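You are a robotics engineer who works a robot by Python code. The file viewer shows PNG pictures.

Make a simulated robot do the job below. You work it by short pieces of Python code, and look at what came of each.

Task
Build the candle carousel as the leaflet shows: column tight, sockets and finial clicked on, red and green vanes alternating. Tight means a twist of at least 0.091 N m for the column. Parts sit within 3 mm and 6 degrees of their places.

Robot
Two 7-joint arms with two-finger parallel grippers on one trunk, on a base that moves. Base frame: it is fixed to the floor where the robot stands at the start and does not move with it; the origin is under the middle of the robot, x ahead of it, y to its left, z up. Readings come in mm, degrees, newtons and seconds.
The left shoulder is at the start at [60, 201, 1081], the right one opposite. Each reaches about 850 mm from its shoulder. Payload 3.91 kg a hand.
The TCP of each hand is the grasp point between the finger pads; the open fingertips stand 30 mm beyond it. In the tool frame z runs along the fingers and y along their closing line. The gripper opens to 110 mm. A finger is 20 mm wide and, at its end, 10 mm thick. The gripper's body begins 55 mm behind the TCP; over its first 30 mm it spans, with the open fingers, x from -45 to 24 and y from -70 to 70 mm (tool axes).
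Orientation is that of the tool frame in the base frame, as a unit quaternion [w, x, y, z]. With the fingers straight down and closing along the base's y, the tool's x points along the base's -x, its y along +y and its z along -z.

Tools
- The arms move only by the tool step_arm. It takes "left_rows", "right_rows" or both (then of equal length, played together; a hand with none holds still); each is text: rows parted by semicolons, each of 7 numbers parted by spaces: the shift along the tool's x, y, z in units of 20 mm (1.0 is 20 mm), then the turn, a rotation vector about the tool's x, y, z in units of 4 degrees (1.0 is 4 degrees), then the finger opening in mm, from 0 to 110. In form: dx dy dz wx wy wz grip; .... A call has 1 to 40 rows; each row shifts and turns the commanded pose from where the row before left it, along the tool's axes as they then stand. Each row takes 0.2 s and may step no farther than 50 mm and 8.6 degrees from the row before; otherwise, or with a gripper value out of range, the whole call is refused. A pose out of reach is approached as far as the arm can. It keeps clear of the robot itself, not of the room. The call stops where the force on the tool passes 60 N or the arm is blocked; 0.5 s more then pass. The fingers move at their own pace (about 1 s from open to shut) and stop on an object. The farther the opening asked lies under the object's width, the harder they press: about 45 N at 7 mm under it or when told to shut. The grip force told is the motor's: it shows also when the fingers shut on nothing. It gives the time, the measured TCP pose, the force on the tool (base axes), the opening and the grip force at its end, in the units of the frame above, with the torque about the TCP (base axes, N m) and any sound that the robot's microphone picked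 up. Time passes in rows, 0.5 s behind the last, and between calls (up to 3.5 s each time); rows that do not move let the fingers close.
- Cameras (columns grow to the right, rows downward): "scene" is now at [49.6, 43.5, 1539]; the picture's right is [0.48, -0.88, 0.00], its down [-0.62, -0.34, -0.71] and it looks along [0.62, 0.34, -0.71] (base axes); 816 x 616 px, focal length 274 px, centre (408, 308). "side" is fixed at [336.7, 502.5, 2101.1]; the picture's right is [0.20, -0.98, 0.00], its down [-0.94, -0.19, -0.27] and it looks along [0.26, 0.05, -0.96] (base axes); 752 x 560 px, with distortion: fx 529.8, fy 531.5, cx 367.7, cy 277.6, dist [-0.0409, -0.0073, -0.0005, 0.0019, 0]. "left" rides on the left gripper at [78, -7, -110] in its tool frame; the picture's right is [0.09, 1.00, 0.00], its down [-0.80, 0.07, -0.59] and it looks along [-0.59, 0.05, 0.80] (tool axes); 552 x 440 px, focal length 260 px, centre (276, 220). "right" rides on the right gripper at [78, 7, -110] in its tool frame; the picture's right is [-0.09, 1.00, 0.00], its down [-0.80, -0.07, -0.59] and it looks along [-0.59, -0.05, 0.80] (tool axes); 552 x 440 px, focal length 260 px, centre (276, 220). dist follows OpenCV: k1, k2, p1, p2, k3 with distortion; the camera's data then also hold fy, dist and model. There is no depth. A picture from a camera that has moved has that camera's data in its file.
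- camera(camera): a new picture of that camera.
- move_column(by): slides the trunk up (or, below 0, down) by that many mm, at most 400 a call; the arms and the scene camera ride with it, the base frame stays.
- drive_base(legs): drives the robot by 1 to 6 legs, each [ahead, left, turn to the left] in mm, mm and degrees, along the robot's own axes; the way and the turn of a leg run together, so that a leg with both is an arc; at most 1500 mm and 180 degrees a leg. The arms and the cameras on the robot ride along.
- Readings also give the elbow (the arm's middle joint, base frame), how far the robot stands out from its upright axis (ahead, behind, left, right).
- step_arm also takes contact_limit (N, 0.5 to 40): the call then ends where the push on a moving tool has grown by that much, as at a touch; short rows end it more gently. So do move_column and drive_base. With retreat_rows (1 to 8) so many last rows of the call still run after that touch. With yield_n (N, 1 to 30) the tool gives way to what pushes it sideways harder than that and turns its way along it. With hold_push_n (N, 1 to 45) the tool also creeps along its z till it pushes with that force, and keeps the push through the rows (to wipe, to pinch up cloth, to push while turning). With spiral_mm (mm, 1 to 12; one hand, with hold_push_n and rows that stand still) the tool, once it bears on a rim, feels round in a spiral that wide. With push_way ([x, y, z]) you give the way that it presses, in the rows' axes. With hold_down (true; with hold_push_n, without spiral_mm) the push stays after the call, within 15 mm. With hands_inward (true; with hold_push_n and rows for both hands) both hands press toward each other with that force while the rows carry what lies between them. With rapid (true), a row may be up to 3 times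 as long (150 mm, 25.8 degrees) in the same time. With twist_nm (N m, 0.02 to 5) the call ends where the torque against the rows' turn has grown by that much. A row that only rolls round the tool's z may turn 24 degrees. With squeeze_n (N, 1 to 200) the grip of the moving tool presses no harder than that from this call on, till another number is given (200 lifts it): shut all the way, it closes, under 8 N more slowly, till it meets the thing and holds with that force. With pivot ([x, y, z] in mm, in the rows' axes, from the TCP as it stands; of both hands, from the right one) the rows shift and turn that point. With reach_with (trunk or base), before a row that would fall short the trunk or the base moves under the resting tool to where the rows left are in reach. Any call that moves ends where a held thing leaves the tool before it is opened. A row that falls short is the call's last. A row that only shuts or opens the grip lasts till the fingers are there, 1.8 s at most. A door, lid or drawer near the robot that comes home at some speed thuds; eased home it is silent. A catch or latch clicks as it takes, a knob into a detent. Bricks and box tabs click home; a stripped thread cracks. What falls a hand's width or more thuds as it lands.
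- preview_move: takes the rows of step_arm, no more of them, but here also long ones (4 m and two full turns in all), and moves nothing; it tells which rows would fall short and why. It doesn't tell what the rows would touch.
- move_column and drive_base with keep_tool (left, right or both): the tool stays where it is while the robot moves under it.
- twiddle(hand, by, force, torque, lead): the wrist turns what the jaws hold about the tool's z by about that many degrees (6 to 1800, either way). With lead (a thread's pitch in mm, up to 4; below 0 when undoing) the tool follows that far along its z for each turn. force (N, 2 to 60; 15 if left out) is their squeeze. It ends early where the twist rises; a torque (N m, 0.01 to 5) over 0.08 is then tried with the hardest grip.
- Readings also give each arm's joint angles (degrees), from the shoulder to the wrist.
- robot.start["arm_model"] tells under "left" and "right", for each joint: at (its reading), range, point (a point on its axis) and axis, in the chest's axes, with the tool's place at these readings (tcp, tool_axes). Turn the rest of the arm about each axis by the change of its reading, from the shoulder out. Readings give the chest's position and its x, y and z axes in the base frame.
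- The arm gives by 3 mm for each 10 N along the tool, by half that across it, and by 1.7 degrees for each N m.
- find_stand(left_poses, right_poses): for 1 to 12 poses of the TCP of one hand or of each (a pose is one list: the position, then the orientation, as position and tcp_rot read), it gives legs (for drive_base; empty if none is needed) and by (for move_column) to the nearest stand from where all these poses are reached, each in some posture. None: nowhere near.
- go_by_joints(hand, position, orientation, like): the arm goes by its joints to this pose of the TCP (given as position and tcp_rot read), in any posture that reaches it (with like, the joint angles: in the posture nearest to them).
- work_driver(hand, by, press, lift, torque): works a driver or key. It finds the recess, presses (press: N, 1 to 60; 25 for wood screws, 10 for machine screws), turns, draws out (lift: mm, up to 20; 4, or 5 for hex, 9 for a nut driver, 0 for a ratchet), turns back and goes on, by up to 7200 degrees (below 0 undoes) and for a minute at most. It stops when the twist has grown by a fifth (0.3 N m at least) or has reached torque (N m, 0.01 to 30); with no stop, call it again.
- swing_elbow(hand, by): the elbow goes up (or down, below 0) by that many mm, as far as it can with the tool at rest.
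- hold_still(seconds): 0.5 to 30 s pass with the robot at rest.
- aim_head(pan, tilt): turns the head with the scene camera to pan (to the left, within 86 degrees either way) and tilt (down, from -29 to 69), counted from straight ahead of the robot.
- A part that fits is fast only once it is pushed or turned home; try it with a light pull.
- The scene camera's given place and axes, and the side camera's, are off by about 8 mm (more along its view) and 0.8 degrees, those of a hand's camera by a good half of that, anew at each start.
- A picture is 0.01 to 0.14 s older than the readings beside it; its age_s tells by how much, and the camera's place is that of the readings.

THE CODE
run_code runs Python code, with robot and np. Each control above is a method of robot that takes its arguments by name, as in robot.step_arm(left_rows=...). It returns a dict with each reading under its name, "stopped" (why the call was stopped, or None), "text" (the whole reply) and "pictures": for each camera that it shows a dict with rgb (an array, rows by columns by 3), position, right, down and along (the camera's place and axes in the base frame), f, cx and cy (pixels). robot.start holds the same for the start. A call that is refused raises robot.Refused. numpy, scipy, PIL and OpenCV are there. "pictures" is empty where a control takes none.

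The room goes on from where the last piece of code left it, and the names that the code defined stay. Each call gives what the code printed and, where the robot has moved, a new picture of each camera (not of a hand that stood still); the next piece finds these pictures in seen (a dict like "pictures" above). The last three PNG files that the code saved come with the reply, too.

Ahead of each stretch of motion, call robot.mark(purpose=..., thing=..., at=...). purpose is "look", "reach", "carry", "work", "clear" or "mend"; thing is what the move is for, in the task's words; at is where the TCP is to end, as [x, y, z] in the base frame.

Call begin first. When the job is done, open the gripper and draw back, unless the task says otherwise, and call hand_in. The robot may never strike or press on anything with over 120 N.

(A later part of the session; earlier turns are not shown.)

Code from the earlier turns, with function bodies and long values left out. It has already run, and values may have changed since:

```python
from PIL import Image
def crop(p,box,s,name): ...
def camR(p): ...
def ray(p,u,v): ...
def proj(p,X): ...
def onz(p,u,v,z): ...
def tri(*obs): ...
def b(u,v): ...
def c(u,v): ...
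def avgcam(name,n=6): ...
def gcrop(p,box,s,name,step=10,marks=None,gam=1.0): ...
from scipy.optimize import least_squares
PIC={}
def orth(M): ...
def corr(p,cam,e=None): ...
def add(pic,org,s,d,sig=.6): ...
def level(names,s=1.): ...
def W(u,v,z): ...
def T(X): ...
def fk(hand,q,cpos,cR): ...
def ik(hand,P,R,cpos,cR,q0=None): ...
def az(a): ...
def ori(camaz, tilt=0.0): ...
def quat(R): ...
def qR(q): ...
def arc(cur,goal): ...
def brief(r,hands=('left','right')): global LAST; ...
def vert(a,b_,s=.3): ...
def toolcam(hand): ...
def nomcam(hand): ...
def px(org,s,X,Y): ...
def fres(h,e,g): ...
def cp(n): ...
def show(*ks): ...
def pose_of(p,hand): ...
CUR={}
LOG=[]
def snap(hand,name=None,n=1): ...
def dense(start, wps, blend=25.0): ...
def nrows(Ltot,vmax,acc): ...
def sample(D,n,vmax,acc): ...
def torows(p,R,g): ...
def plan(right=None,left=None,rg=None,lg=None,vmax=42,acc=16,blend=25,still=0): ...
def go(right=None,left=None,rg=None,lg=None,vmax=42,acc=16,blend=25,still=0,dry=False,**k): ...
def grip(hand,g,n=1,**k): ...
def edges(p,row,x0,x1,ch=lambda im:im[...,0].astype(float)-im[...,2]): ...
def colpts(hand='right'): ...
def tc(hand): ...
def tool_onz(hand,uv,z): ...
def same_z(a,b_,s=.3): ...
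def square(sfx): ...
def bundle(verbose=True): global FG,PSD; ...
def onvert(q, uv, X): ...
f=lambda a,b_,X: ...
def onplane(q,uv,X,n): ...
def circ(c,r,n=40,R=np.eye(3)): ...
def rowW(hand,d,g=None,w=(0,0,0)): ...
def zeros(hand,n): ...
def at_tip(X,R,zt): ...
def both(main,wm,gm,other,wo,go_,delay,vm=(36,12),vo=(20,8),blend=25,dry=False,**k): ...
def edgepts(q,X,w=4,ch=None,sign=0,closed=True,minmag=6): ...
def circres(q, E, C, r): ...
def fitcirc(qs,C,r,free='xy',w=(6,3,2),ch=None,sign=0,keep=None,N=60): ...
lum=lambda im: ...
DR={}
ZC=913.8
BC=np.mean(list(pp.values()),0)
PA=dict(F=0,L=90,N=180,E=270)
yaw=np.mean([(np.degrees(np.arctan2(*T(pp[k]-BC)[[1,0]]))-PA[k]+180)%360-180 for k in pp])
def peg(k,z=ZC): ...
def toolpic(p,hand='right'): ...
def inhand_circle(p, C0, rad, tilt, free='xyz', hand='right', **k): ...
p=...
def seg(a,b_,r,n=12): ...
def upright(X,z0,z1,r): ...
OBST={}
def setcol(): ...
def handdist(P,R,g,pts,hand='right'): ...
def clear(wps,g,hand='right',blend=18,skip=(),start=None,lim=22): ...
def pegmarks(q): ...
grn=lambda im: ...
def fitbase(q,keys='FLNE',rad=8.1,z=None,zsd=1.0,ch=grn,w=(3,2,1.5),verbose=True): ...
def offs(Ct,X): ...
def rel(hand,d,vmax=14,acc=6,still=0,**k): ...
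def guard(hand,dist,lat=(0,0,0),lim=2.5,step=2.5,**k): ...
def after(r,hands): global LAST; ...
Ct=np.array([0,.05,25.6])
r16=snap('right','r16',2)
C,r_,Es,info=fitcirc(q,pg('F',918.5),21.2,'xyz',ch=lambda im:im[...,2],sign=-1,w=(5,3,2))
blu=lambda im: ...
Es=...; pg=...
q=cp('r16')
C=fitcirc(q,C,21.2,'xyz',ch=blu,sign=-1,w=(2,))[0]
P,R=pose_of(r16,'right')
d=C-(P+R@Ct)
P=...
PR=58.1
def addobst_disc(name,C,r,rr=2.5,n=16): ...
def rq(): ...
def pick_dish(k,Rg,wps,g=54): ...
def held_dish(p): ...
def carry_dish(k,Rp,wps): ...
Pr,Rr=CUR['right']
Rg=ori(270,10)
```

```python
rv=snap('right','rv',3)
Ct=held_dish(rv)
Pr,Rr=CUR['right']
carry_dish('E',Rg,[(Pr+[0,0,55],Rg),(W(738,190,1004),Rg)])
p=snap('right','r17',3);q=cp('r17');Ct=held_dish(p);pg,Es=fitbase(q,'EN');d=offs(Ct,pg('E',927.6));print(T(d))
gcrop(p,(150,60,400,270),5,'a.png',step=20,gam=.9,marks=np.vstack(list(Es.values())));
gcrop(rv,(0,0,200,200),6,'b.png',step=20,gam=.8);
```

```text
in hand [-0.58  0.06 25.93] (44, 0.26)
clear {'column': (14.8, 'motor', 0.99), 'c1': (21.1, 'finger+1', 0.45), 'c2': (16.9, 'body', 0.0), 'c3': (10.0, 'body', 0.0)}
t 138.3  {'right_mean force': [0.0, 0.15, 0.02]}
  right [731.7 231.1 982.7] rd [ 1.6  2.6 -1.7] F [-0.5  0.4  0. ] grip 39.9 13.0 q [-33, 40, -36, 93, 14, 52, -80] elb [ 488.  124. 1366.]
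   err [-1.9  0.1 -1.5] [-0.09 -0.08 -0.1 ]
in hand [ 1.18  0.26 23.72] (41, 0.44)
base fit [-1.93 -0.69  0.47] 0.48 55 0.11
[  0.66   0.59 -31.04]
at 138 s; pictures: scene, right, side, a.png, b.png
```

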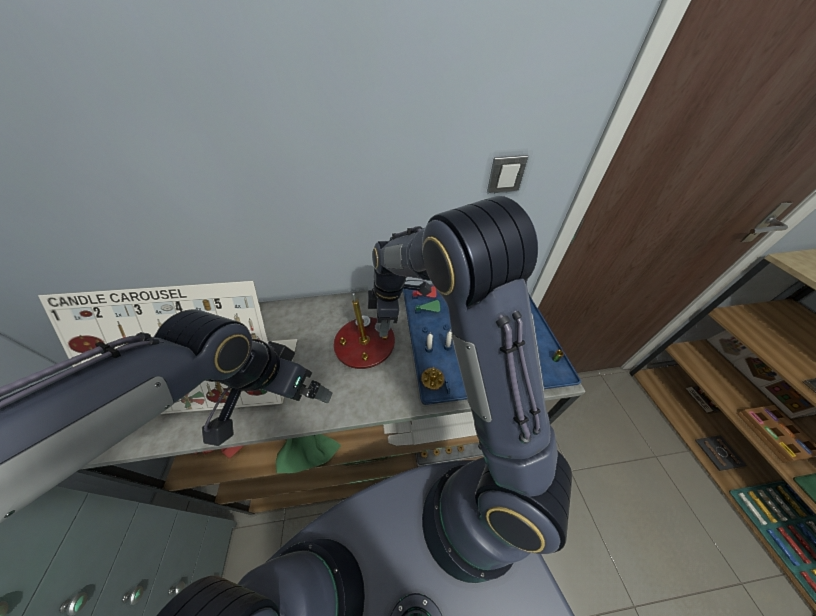

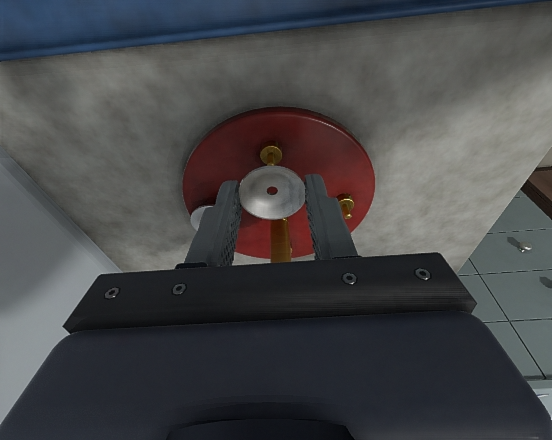

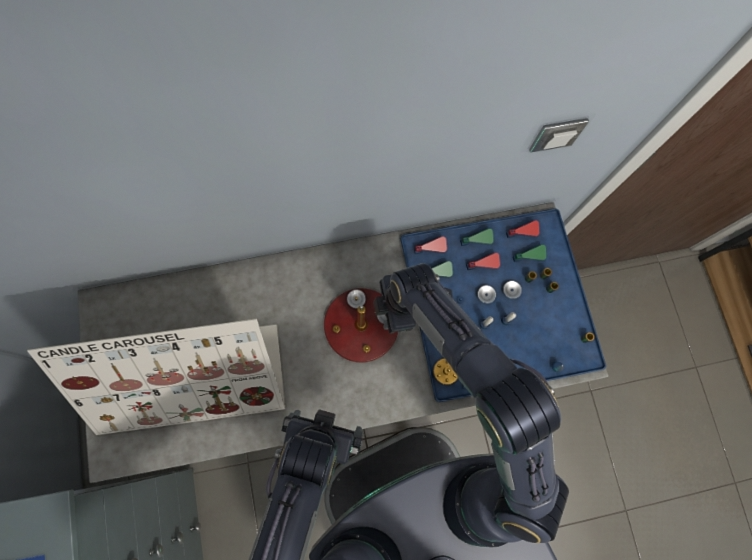

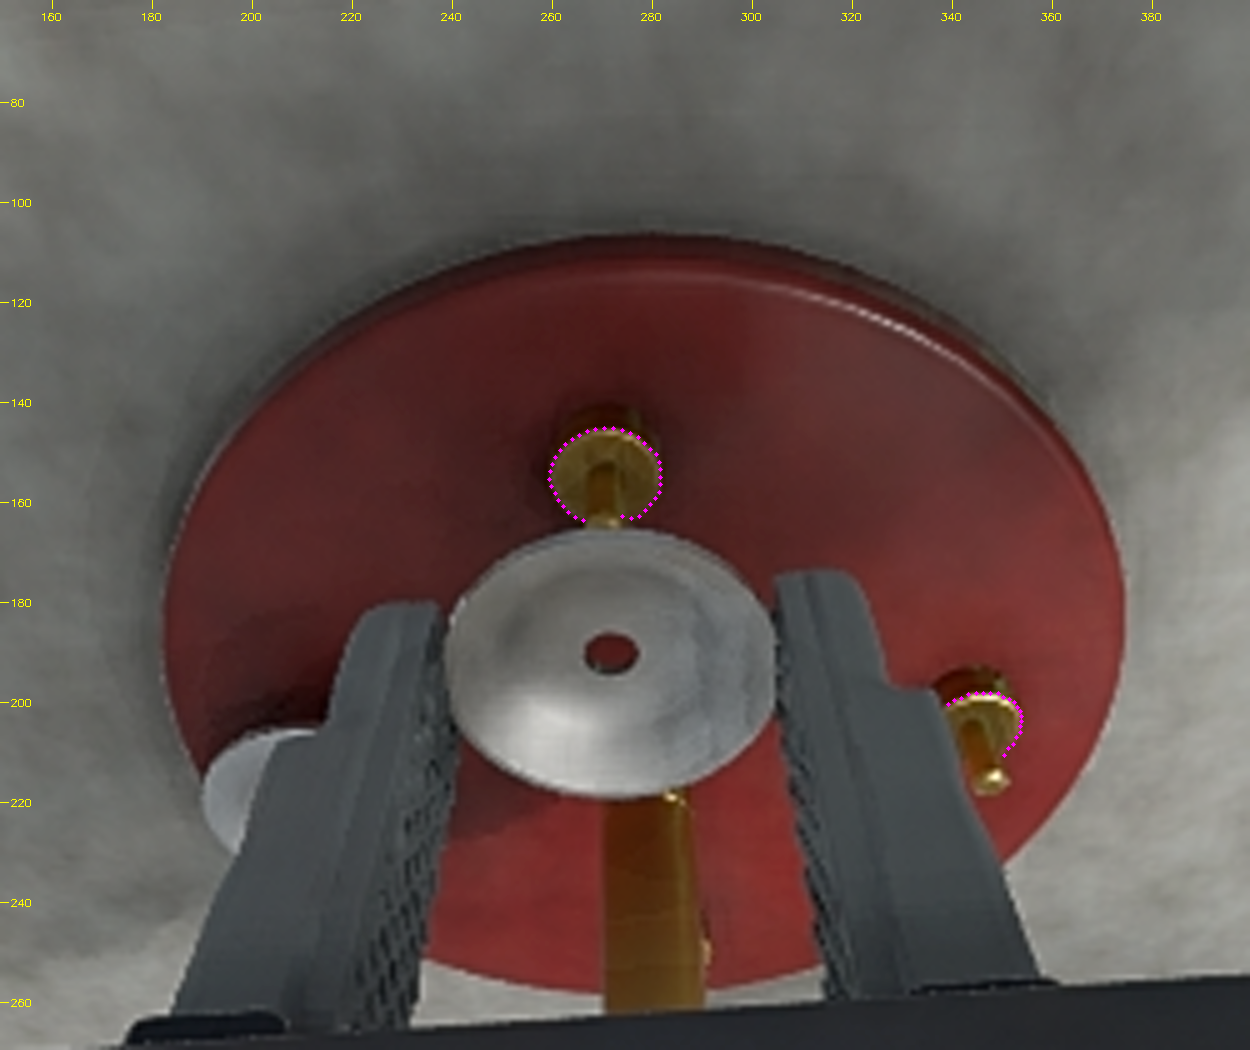

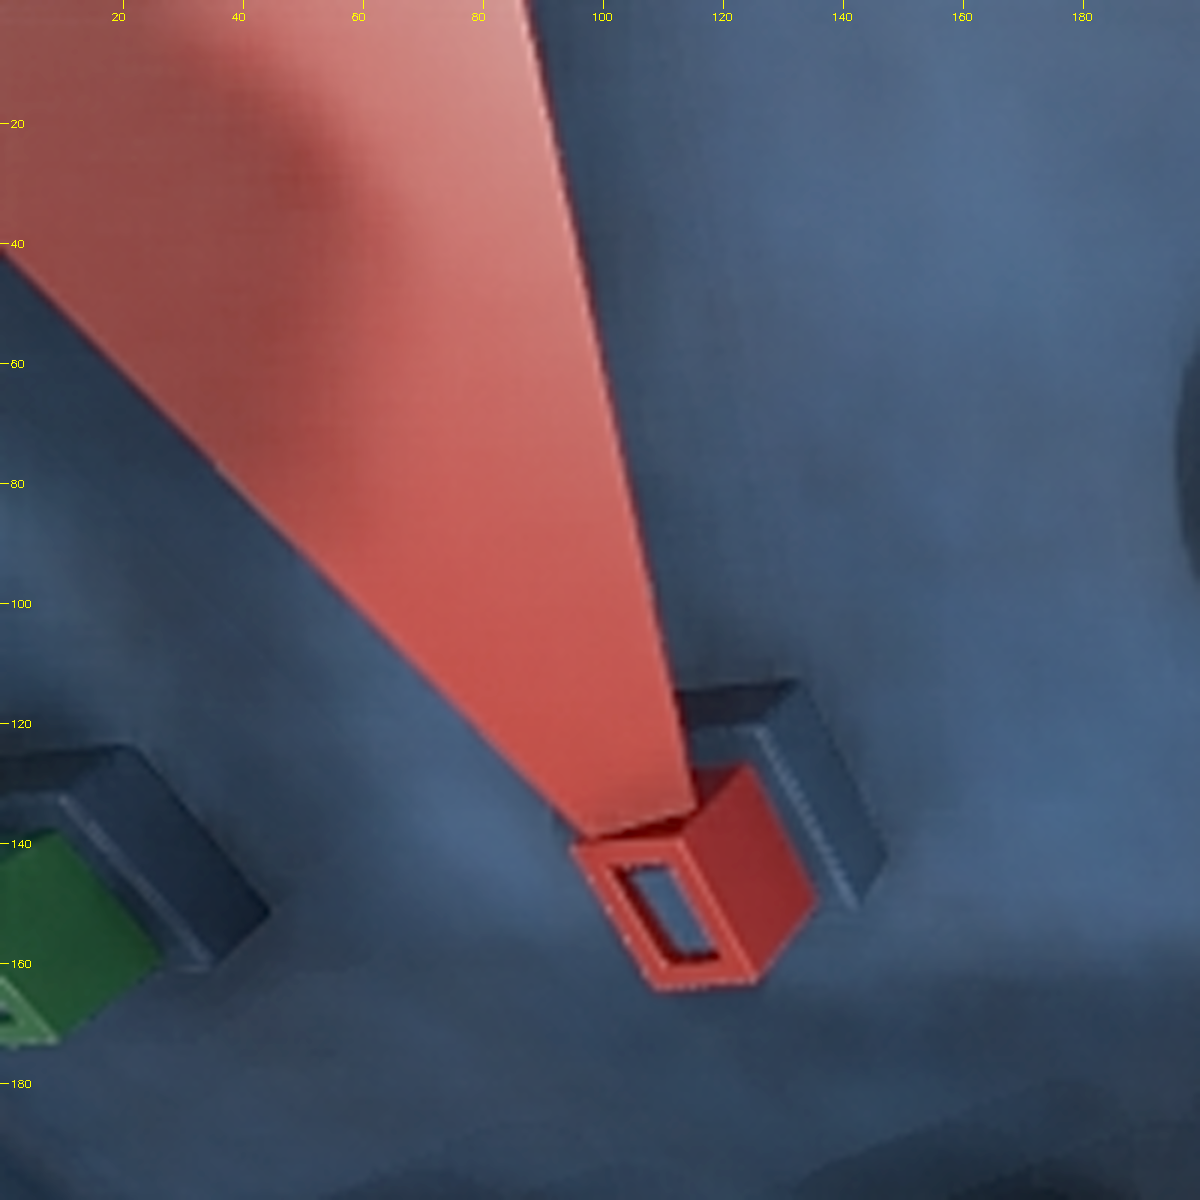

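```python
redn=lambda im:255*(im[...,0]-im[...,1])/(im[...,0]+im[...,1]+20)
def side_of(q,C,X): return np.sum((X-C)[:,:2]*(q['position']-X)[:,:2],1)/np.linalg.norm((X-C)[:,:2],axis=1)/np.linalg.norm((q['position']-X)[:,:2],axis=1)
def rimedges(q,C,r,far,w):
    X=circ(C,r,120);E,idx=edgepts(q,X,w,redn,-1,minmag=10)
    if not len(E): return E
    s=side_of(q,C,X[idx]);m=(s<-.05) if far else (s>.35)
    # keep only red-to-table edges
    uv=proj(q,C+(X[idx]-C)*1.06).round().astype(int).clip(0,[551,439]);col=q['rgb'][uv[:,1],uv[:,0]].astype(float)
    return E[m&(col[:,0]>=col[:,2]-1)&(E[:,1]<262-(E[:,0]-276)*(.05 if q['right']@CUR['right'][1][:,0]<0 else 0))]
for n in('r13','l9'):
    q=cp(n);pg,Es=fitbase(q,'FLNE' if n=='r13' else 'FLE',zsd=5);C=(pg('F',0)+pg('N',0))/2
    for far,z0 in((1,905.5),(0,898.5)):
        c=C+[0,0,z0];E=rimedges(q,c,85,far,3)
        if len(E)<8: continue
        s=least_squares(lambda x:circres(q,E,c+[0,0,x[1]],x[0]),[85,0],loss='cauchy',f_scale=.3);print(n,far,len(E),s.x[0],z0+s.x[1],np.median(np.abs(s.fun)))
```

```text
base fit [-1.04  0.09 -0.28] 0.42 120 0.24
r13 1 60 85.58712387922928 904.1437782625585 0.11054561895231947
r13 0 22 85.42872485154612 900.4646423866727 0.12527549683344286
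base fit [-1.09 -0.99 -2.84] 0.27 117 0.31
l9 1 94 85.8226462092508 903.1679599792603 0.14681753836763028
at 138 s; pictures: none, as the robot has not moved
```

```python
BC=BC+W(-1.1,-.5,0);yaw+=.35;setcol()
def fitbase(q,keys='FLNE',rad=8.1,z=None,zsd=2.0,ch=grn,w=(3,2,1.5),verbose=True,rim=True):
    z=ZC if z is None else z
    if not isinstance(keys,dict): keys={k:(rad,z,ch) for k in keys}
    x=np.zeros(4)
    def ctr(k,x):
        if k in('far','near'): X=BC.copy();X[2]=RIM[k][1]
        else: X=BC+PR*az(PA[k]+yaw+x[3]);X[2]=keys[k][1]
        return X+x[:3]
    RIM=dict(far=(85.6,904.15),near=(85.4,900.5)) if rim else {}
    rads={**{k:v[0] for k,v in keys.items()},**{k:v[0] for k,v in RIM.items()}}
    for ww in w:
        Es={k:edgepts(q,circ(ctr(k,x),keys[k][0],40),ww,keys[k][2],-1)[0] for k in keys}
        for k in RIM: Es[k]=rimedges(q,ctr(k,x),RIM[k][0],k=='far',ww+1)
        Es={k:E for k,E in Es.items() if len(E)}
        f=lambda x:np.concatenate([circres(q,E,ctr(k,x),rads[k])*(.5 if k=='near' else 1) for k,E in Es.items()])
        s=least_squares(lambda x:np.r_[f(x),x[2]/zsd,x[3]/.3],x,loss='cauchy',f_scale=.4 if ww<3 else 1.);x=s.x
    if verbose: print('base fit',T(x[:3]).round(2),round(x[3],2),int((np.abs(f(x))<.7).sum()),np.median(np.abs(f(x))).round(2))
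    def pg(k,z_):
        X=BC+(PR*az(PA[k]+yaw+x[3]) if k else 0);X[2]=z_;return X+x[:3]
    return pg,Es
def camaz(hand='right'): return np.degrees(np.arctan2(*T(CUR[hand][1][:,0])[[1,0]]))
def say(d): a=camaz();print('   to camera %.2f right %.2f down %.2f'%(d@az(a),d@az(a-90),-d[2]))
Ct=np.array([-.1,.1,25.3])
pg,Es=fitbase(q:=cp('r17'),'EN');d=offs(Ct,pg('E',927.6));say(d)
gcrop(r17:=PIC['r17'][1],(150,60,400,270),4,'b.png',step=20,gam=.9,marks=np.vstack(list(Es.values())))
assert np.hypot(*d[:2])<3
r=rel('right',d+[0,0,10],still=2)
p=snap('right',n=2);pg,Es=fitbase(corr(p,'right'),'N');d=offs(Ct,pg('E',927.6));say(d)
gcrop(p,(150,60,400,270),5,'a.png',step=20,gam=.9,marks=np.vstack(list(Es.values())));
```

```text
base fit [-0.84 -0.06  0.36] 0.15 115 0.12
   to camera 0.80 right -0.50 down 29.82
t 139.4  {'right_mean force': [-0.05, -0.13, -0.23]}
  right [733.9 229.7 962.1] rd [-0.1  2.4 -0.4] F [ 0.2 -0.6  0.2] grip 39.9 13.0 q [-31, 41, -35, 94, 15, 49, -81] elb [ 496.  127. 1362.]
   err [ 1.6 -0.6 -0.7] [0.04 0.02 0.03]
base fit [ 0.27 -0.62 -0.45] 0.04 69 0.11
   to camera 0.01 right 0.62 down 10.10
at 139 s; pictures: scene, right, side, b.png, a.png
```

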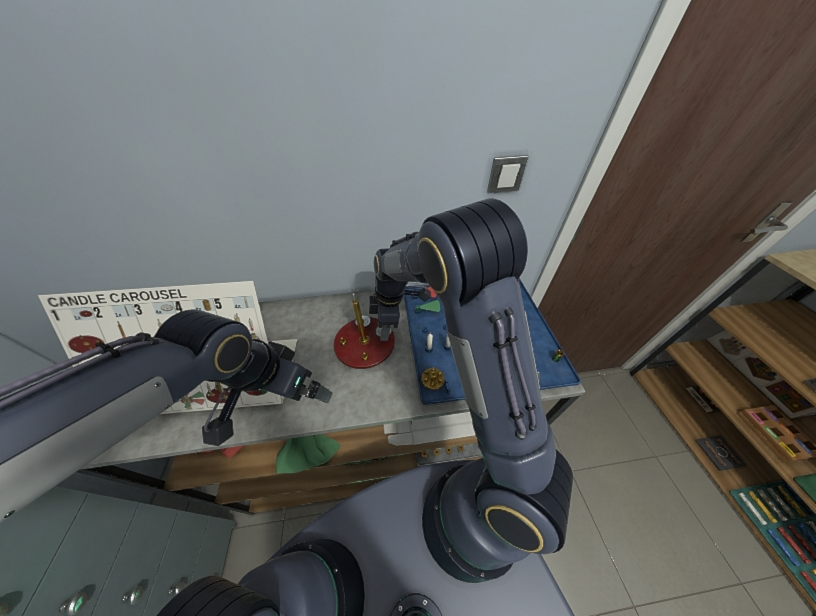

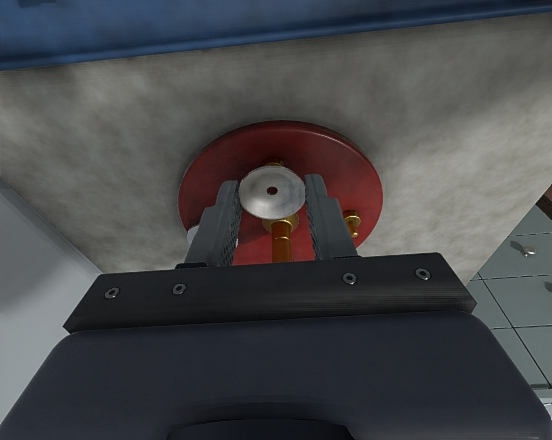

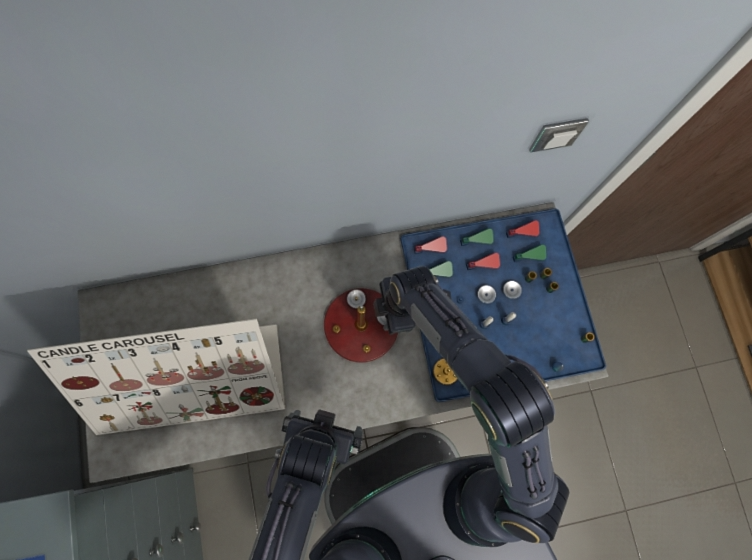

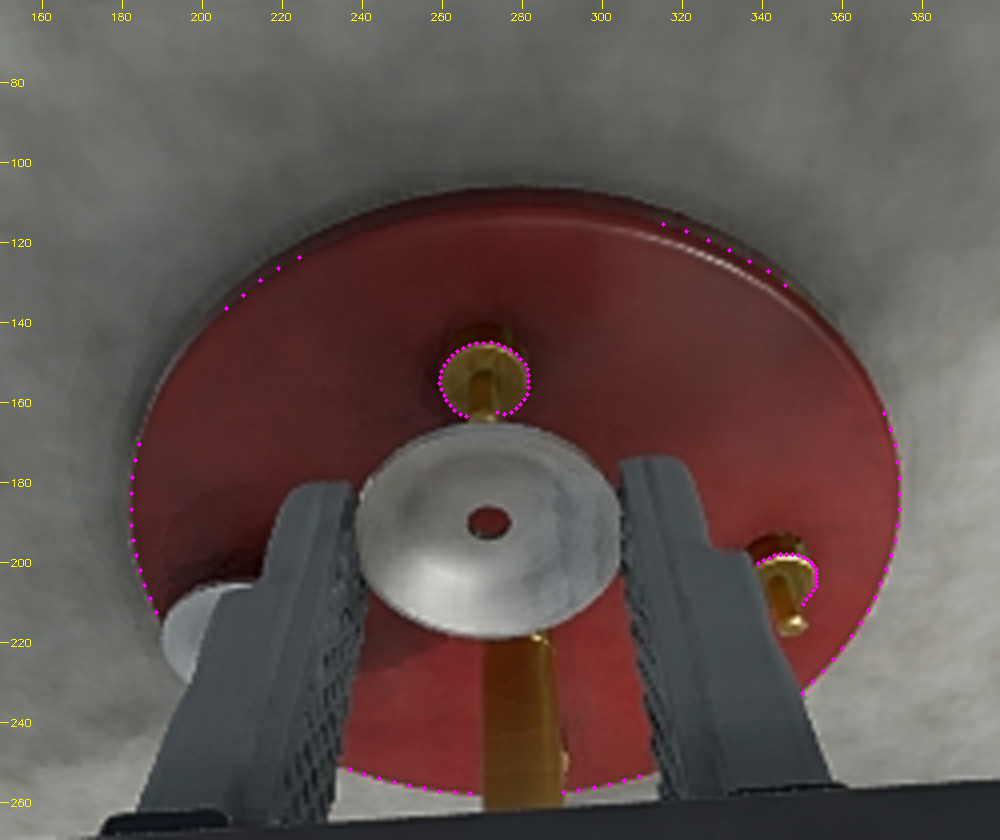

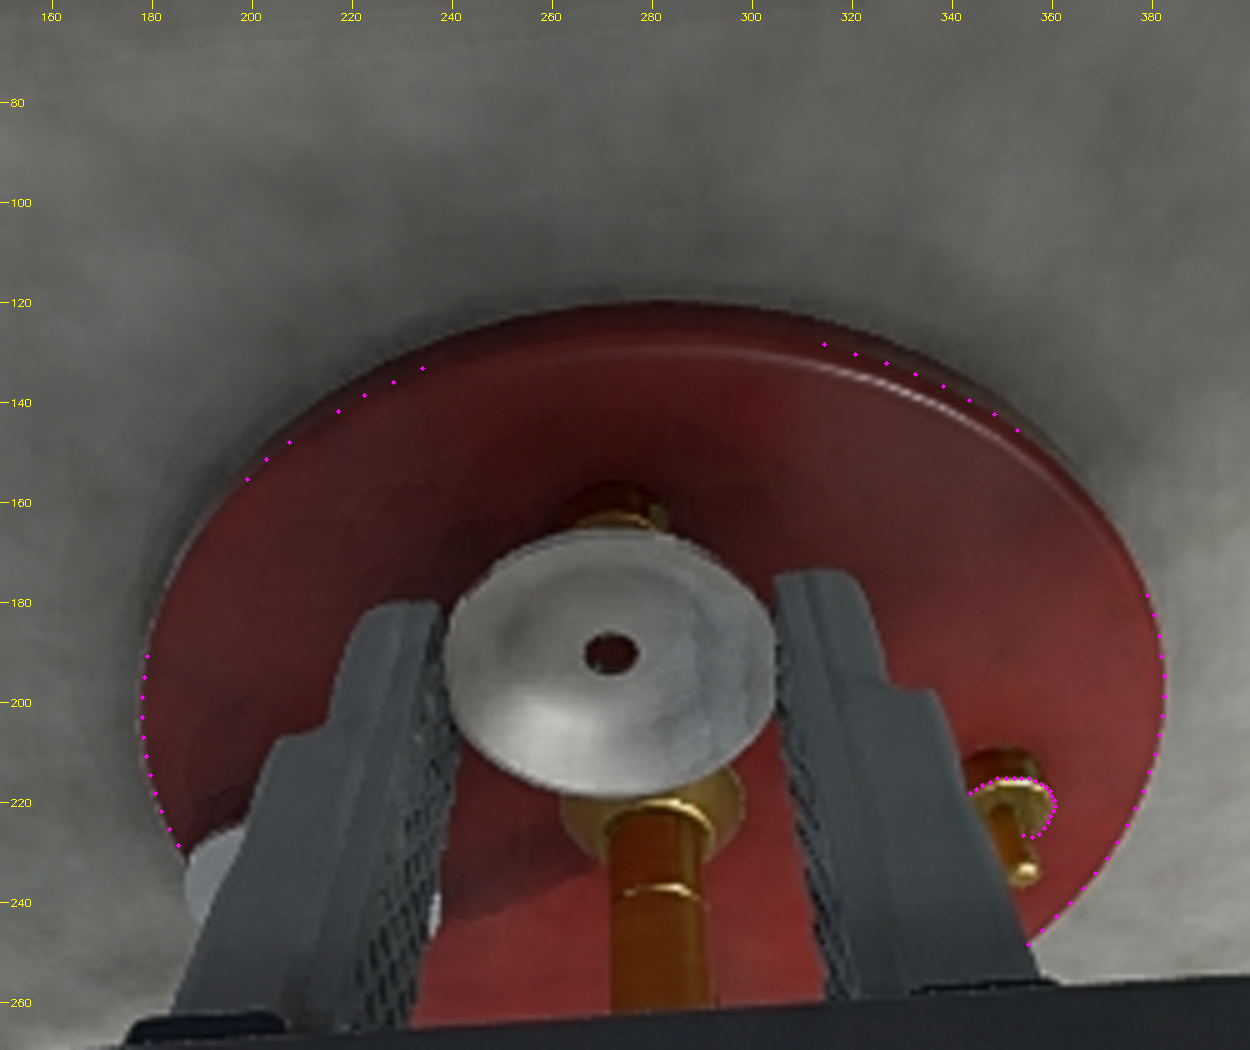

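```python
def seat_dish(k,d):
    need=-d[2]+13.8-6.5
    z0=CUR['right'][0][2]
    r=guard('right',need+1,lat=[d[0]*.6,d[1]*.6,0])
    p=snap('right',n=2);ims=[gcrop(p,(215,140,335,250),5,None,step=20,gam=.9)]
    ok=z0-CUR['right'][0][2]>need-4.5
    if ok:
        robot.mark(purpose='clear',thing='drip dish',at=CUR['right'][0].tolist())
        grip('right',54);p=snap('right',n=2);ims.append(gcrop(p,(215,140,335,250),5,None,step=20,gam=.9))
        C,_,_,info=inhand_circle(p,[0,0,26],21.2,10,ch=blu,sign=-1,w=(5,3,2));print('   dish now',C,info)
    Image.fromarray(np.hstack(ims)).save('a.png');return ok
print(seat_dish('E',d))
```

```text
t 141.4  
  right [733.2 230.2 946.5] rd [-0.7  0.6 -2.3] F [1.  0.8 2.6] grip 39.9 12.8 q [-30, 43, -34, 95, 16, 46, -82] elb [ 506.  127. 1356.]
   sank 15.7 of 18.400596557944755
t 142.3  {'right_mean force': [0.25, 0.49, 0.71]}
  right [731.3 228.9 945.7] rd [ 0.9  1.5 -1.2] F [-0.3 -0.3 -1. ] grip 54.2 0.1 q [-30, 43, -34, 95, 16, 46, -82] elb [ 506.  128. 1351.]
   dish now [-1.04 -0.47 24.38] (52, 0.15)
True
at 142 s; pictures: scene, right, side, a.png
```

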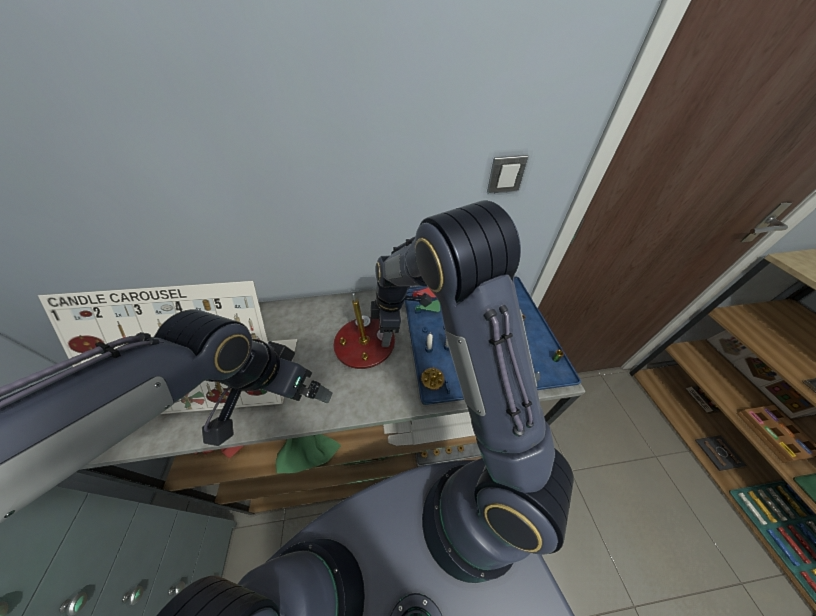

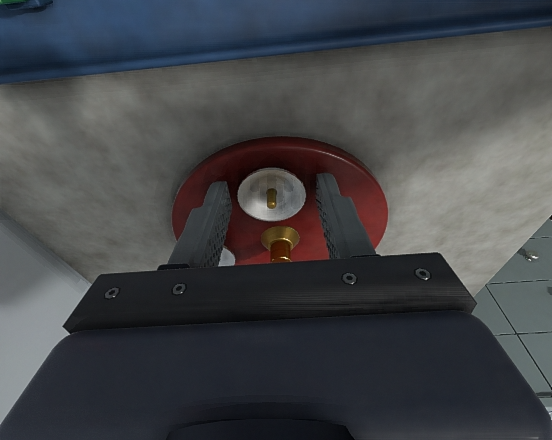

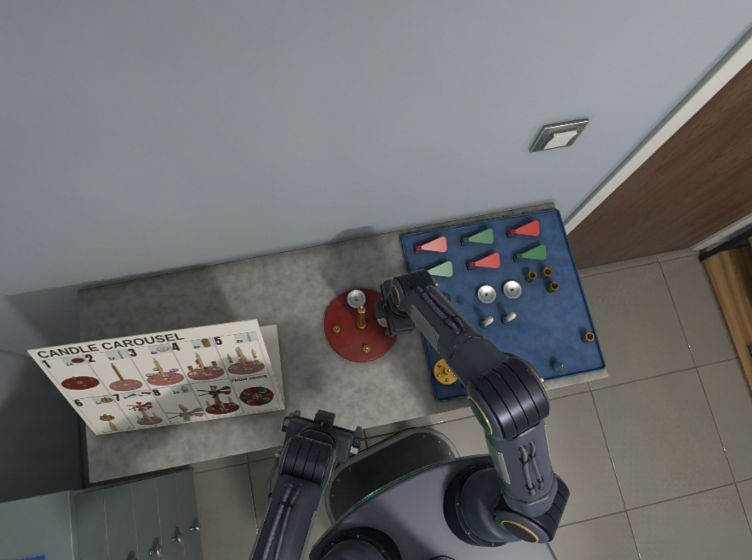

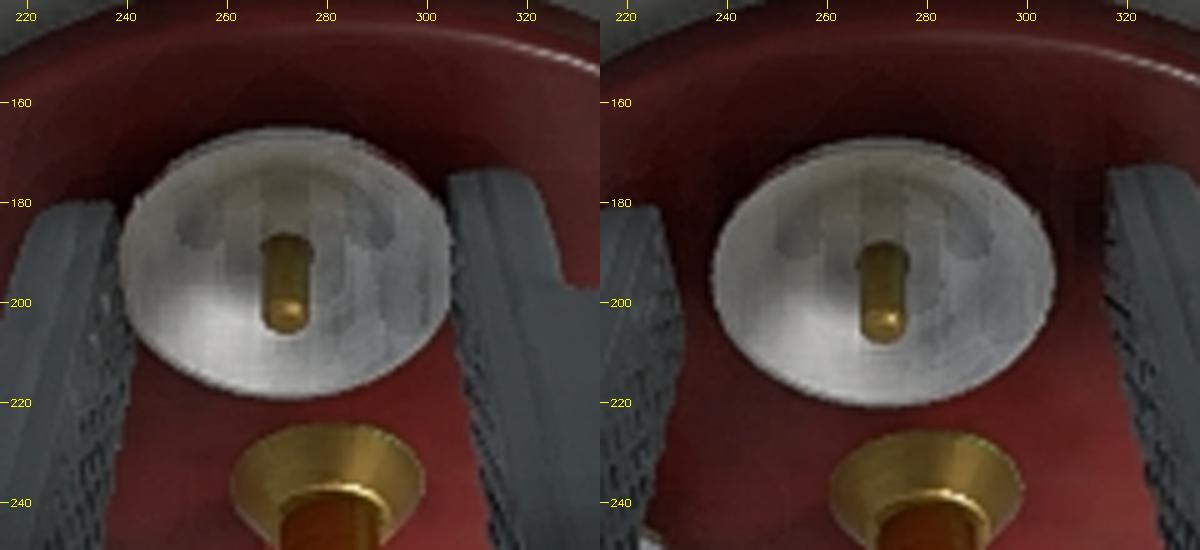

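```python
def pick_dish(k,Rg,wps,g=54):
    C0=DR[k].copy();C0[2]=914.
    pre=at_tip(C0+[0,0,32],Rg,25);fin=at_tip(C0,Rg,25)
    robot.mark(purpose='reach',thing='drip dish',at=fin.tolist())
    assert clear(wps+[(pre,Rg),(fin,Rg)],g)>2
    go(right=wps+[(pre,Rg)],rg=g,blend=18,vmax=40,acc=13)
    q=rq();C,_,Es,info=fitcirc(q,C0,21.2,'xyz',ch=blu,sign=-1,w=(6,3,2));print('dish',T(C-C0),info)
    assert info[0]>40 and np.linalg.norm(C-C0)<6
    go(right=[(at_tip(C,Rg,25),Rg)],vmax=14,acc=6)
    c0=held_dish(snap('right',n=2))
    r=grip('right',0,squeeze_n=14)
    assert 38.5<r['right_grip_width']<44
    p=snap('right',n=2);c1=inhand_circle(p,[c0[0],0,c0[2]],21.2,10,'xy',ch=blu,sign=-1,w=(3,2))[0];print('held',c1);return c1
def approach_dish(k,Ct,keys):
    p=snap('right',n=2);pg,Es=fitbase(corr(p,'right'),keys);d=offs(Ct,pg(k,927.6));say(d)
    gcrop(p,(150,60,400,270),4,'b.png',step=20,gam=.9,marks=np.vstack(list(Es.values())))
    assert np.hypot(*d[:2])<3.5
    rel('right',d+[0,0,10],still=2)
    p=snap('right',n=2);pg,Es=fitbase(corr(p,'right'),keys.replace(k,''));d=offs(Ct,pg(k,927.6));say(d)
    gcrop(p,(150,60,400,270),4,'c.png',step=20,gam=.9,marks=np.vstack(list(Es.values())));return d
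Pr,Rr=CUR['right'];Rg=ori(250,10)
Ct=pick_dish('d3',Rg,[(Pr+W(0,-4,45),Rr),(W(745,150,1015),ori(264,10)),(W(745,30,1005),Rg)])
Pr,Rr=CUR['right'];Rp=ori(195,10)
carry_dish('N',Rp,[(Pr+[0,0,55],Rg),(W(725,90,1030),ori(232,10)),(W(665,220,1020),ori(203,10))])
d=approach_dish('N',Ct,'NL')
```

```text
clear {'column': (16.5, 'motor', 0.0), 'c2': (21.9, 'finger+1', 0.65), 'c3': (14.5, 'finger+1', 0.85), 'c4': (18.4, 'body', 1.0)}
t 145.2  
  right [747.5 -10.2 968.2] rd [ 0.   0.1 -1.4] F [-0.6  0.5  0.9] grip 54.2 0.0 q [-8, 30, -43, 96, 16, 52, -94] elb [ 501.   23. 1365.]
   err [ 3.1  0.7 -2.4] [0.08 0.21 0.21]
dish [ 1.12  0.31 -2.01] (60, 0.12)
t 146.4  
  right [744.4  -8.9 936.3] rd [ 0.2 -0.5 -0.6] F [-0.2  0.4 -0.2] grip 54.2 0.1 q [-6, 33, -42, 98, 20, 47, -98] elb [ 515.   27. 1352.]
   err [-1.1  1.6 -0.3] [ 0.15 -0.07  0.35]
in hand [ 0.84 -0.67 23.86] (57, 0.15)
t 147.8  {'right_mean force': [0.08, 0.02, 0.32]}
  right [746.3  -9.  937.2] rd [-1.6 -0.6 -1. ] F [-0.5  0.9  2.3] grip 42.1 11.1 q [-6, 33, -42, 98, 20, 47, -98] elb [ 515.   27. 1352.]
held [ 1.21  0.03 23.79]
clear {'column': (13.1, 'motor', 0.99), 'c1': (20.9, 'finger+1', 0.4), 'c2': (20.0, 'finger+1', 0.27), 'c3': (13.8, 'body', 0.0), 'c4': (19.5, 'body', 0.0)}
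t 151.5  {'right_mean force': [-0.06, -0.1, -0.16]}
  right [666.8 289.8 984.3] rd [ 1.3  2.5 -0. ] F [ 0.3  0.1 -0.8] grip 42.0 11.0 q [-65, 49, -58, 104, 25, 44, 0] elb [ 386.  219. 1367.]
   err [-2.6 -0.8  0.1] [-0.3   0.19  0.02]
base fit [-0.33 -1.49  0.67] -0.03 81 0.11
   to camera -3.56 right -1.11 down 32.39
Traceback (most recent call last):
  File "code51", line 26, in <module>
    d=approach_dish('N',Ct,'NL')
  File "code51", line 18, in approach_dish
    assert np.hypot(*d[:2])<3.5
           ^^^^^^^^^^^^^^^^^^^^
AssertionError
at 152 s; pictures: scene, right, side, b.png
```

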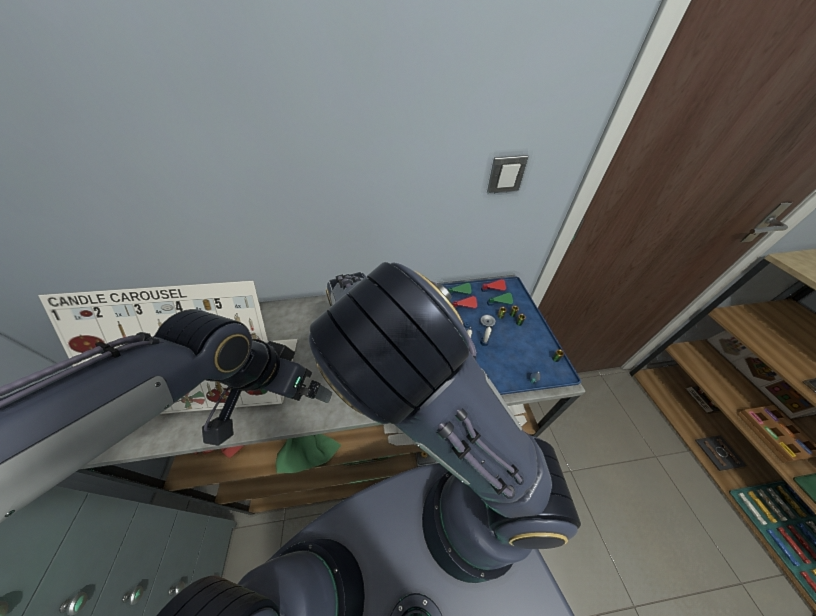

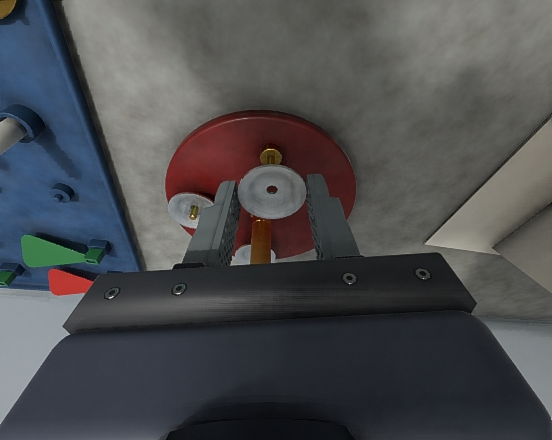

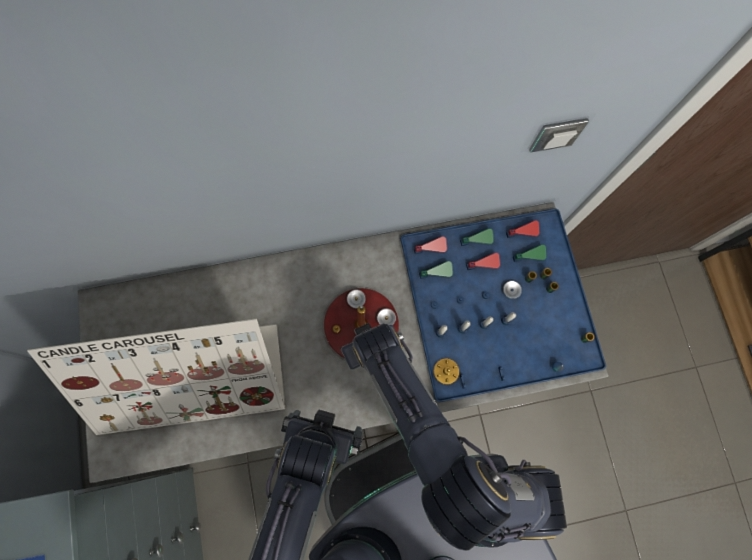

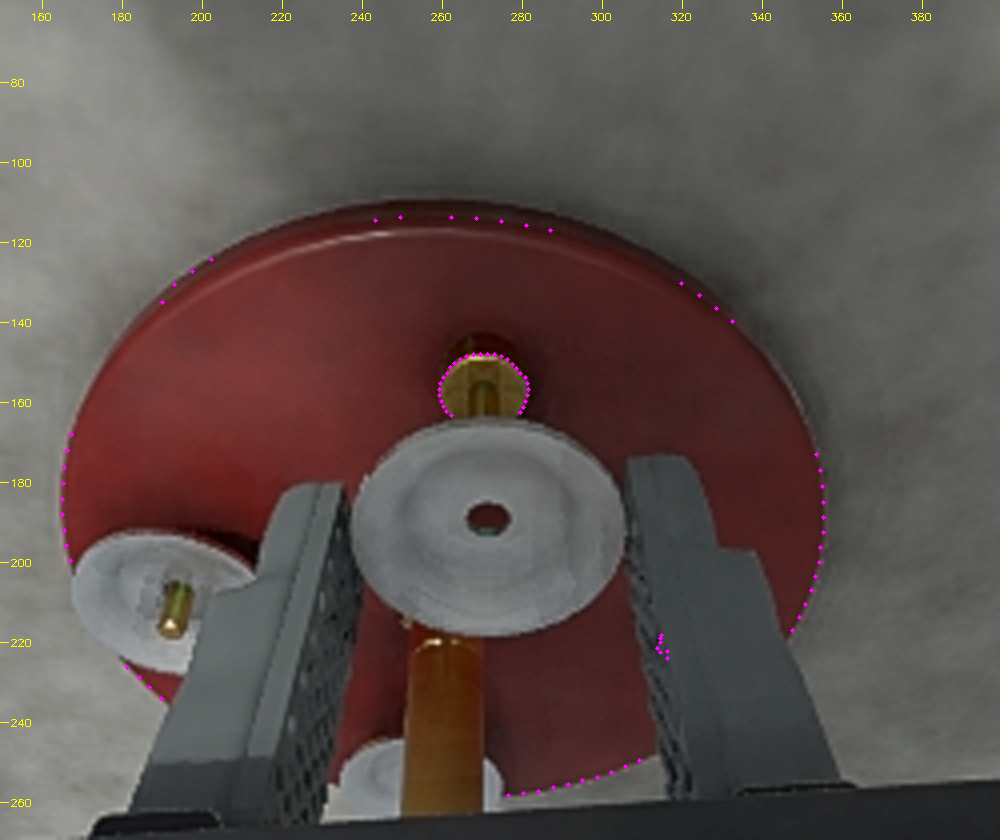

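```python
def approach_dish(k,Ct,keys,keys2=''):
    p=snap('right',n=2);pg,Es=fitbase(corr(p,'right'),keys,w=(4,2,1.5));d=offs(Ct,pg(k,927.6));say(d)
    gcrop(p,(150,60,400,270),4,'b.png',step=20,gam=.9,marks=np.vstack(list(Es.values())))
    assert np.hypot(*d[:2])<6
    rel('right',d+[0,0,10],still=2)
    p=snap('right',n=2);pg,Es=fitbase(corr(p,'right'),keys2);d=offs(Ct,pg(k,927.6));say(d)
    gcrop(p,(150,60,400,270),4,'b.png',step=20,gam=.9,marks=np.vstack(list(Es.values())));return d
d=approach_dish('N',Ct,'N')
if np.hypot(*d[:2])<2: print(seat_dish('N',d))
```

```text
base fit [-0.35 -1.47  0.66] -0.02 77 0.11
   to camera -3.54 right -1.11 down 32.40
t 152.6  {'right_mean force': [-0.07, -0.02, -0.7]}
  right [672.6 288.8 962. ] rd [-0.2  1.3 -1.8] F [ 0.3  0.4 -0.3] grip 42.0 10.7 q [-62, 51, -55, 104, 26, 41, -1] elb [ 401.  225. 1360.]
   err [ 2.1 -0.8  0.1] [ 0.04 -0.18 -0.05]
base fit [-0.77 -2.   -0.48] 0.0 42 0.21
   to camera 2.41 right 0.93 down 11.26
at 153 s; pictures: scene, right, side, b.png
```

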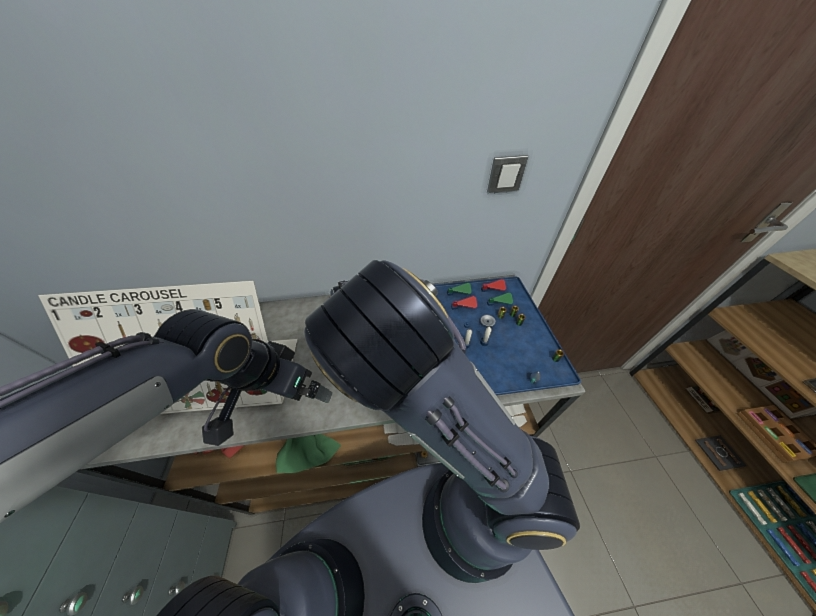

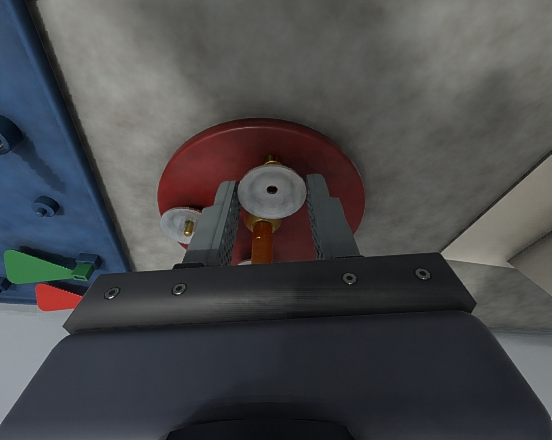

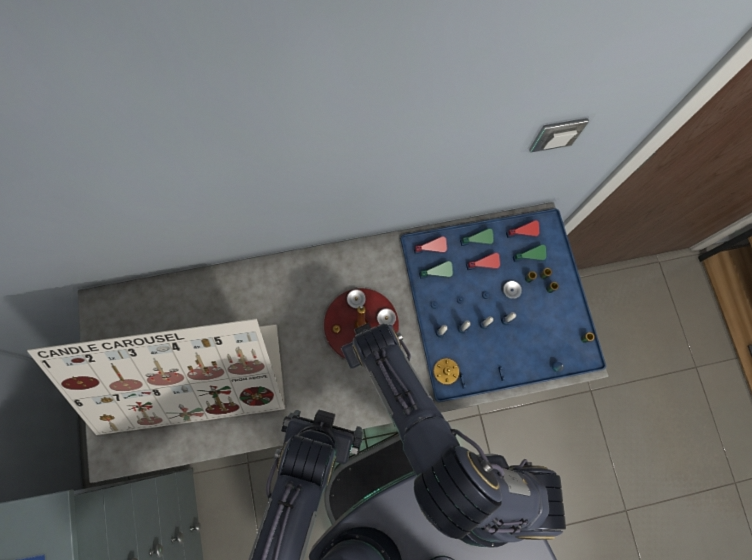

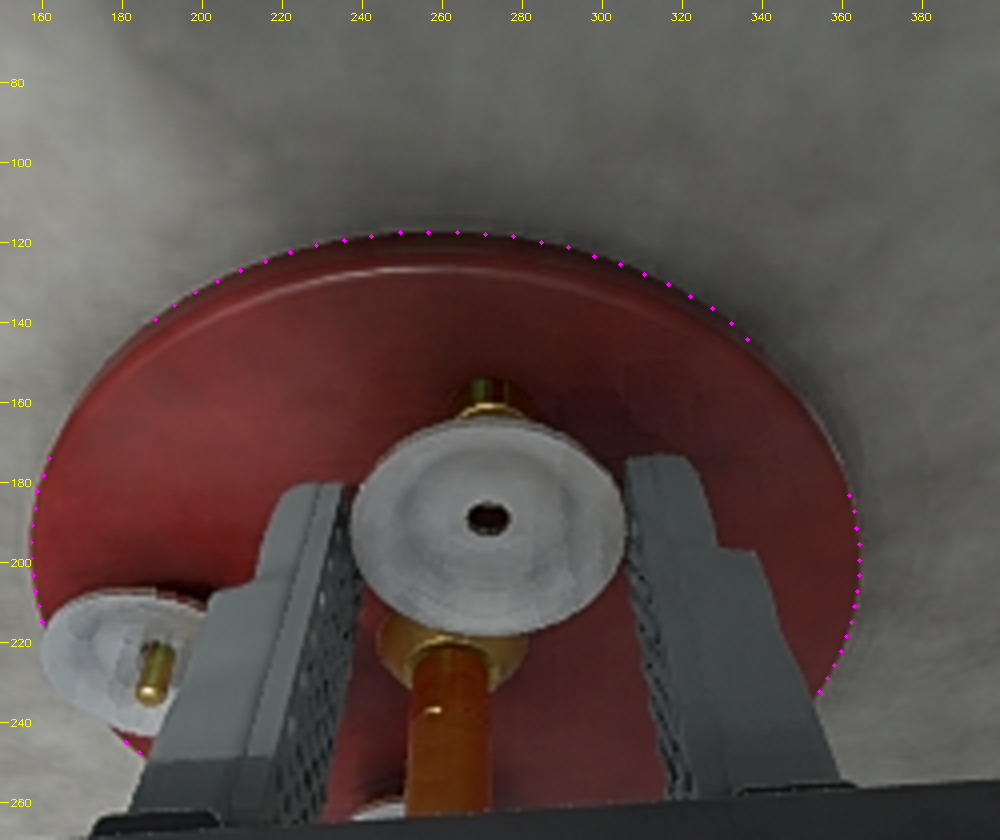

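```python
_rim=rimedges
def rimedges(q,C,r,far,w):
    return _rim(q,C,r,far,w) if far else np.zeros((0,2))
ZD=ZC+6.8
p=snap('right',n=2);q=corr(p,'right')
for keys in({'N':(8.1,ZC,grn)},{'N':(8.1,ZC,grn),'E':(21.2,ZD,blu)},{}):
    pg,Es=fitbase(q,keys);d=offs(Ct,pg('N',927.6));say(d)
pg,Es=fitbase(q,{'N':(8.1,ZC,grn),'E':(21.2,ZD,blu)});d=offs(Ct,pg('N',927.6))
gcrop(p,(150,130,380,270),6,'b.png',step=20,gam=.9,marks=np.vstack(list(Es.values())));
```

```text
base fit [ 1.16 -1.91  0.48] 0.01 38 0.11
   to camera 0.52 right 0.51 down 10.30
base fit [ 1.08 -2.02  0.73] 0.02 52 0.26
   to camera 0.63 right 0.40 down 10.05
base fit [ 1.3  -1.89  0.56] 0.0 26 0.1
   to camera 0.37 right 0.50 down 10.22
base fit [ 1.08 -2.02  0.73] 0.02 52 0.26
at 153 s; pictures: b.png
```

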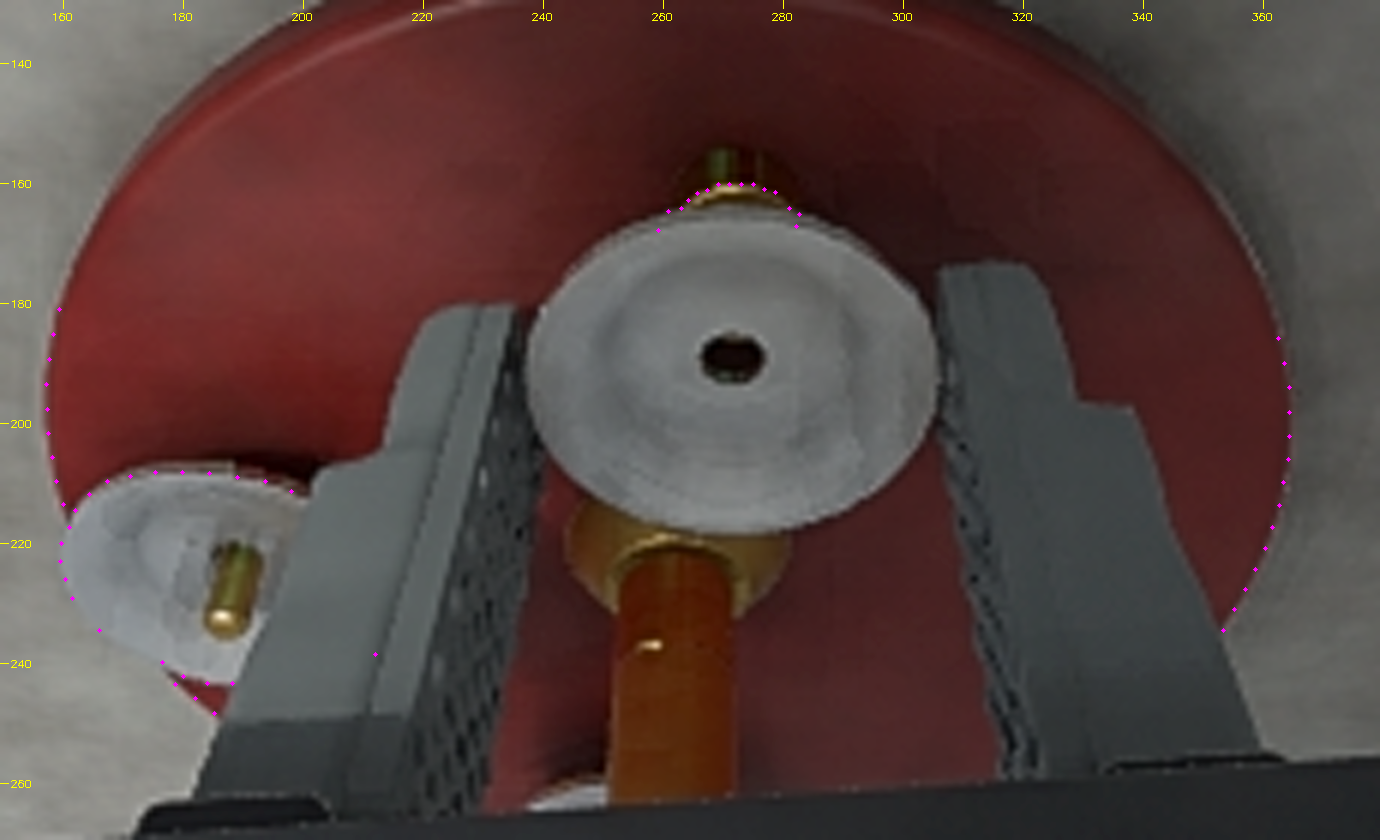

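```python
ok=seat_dish('N',d);print(ok)
Pr,Rr=CUR['right'];Rg=ori(165,10)
C0=DR['d4'].copy();C0[2]=914
w1=[(Pr+W(-4,0,48),Rr),(W(665,200,1035),ori(188,10)),(W(735,-20,1030),ori(168,10))]
clear(w1+[(at_tip(C0+[0,0,32],Rg,25),Rg),(at_tip(C0,Rg,25),Rg)],54)
for a_ in(125,135,145):
    Rp=ori(a_,10)
    w2=[(at_tip(C0,Rg,25)+[0,0,60],Rg),(W(690,80,1040),ori(160,10)),(W(625,260,1035),ori(150,10)),(W(660,360,1010),Rp),(at_tip(peg('L',927.6+32),Rp,25),Rp)]
    clear(w2+[(at_tip(peg('L',921),Rp,25),Rp)],54,start=(at_tip(C0,Rg,25),Rg))
```

```text
t 154.4 STOP stopped in row 7 (right hand): the force on the tool changed by as much as was asked; the commanded pose now l 
  right [672.7 290.7 951.1] rd [-0.   1.4 -2. ] F [-2.4  0.5 -0.5] grip 42.0 11.6 q [-60, 52, -53, 104, 27, 39, -2] elb [ 409.  223. 1359.]
   sank 10.9 of 18.353648467622907
False
clear {'column': (9.8, 'motor', 0.0), 'sA': (13.4, 'finger-1', 0.98)}
clear {'column': (7.4, 'motor', 0.98), 'c3': (20.1, 'finger-1', 0.27), 'sA': (13.3, 'finger-1', 0.02), 'leaflet': (11.2, 'cam', 1.0)}
clear {'column': (8.7, 'motor', 0.94), 'c3': (20.1, 'finger-1', 0.28), 'sA': (13.3, 'finger-1', 0.02)}
clear {'column': (11.6, 'motor', 0.92), 'c3': (20.1, 'finger-1', 0.28), 'sA': (13.3, 'finger-1', 0.02)}
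at 154 s; pictures: scene, right, side, a.png
```

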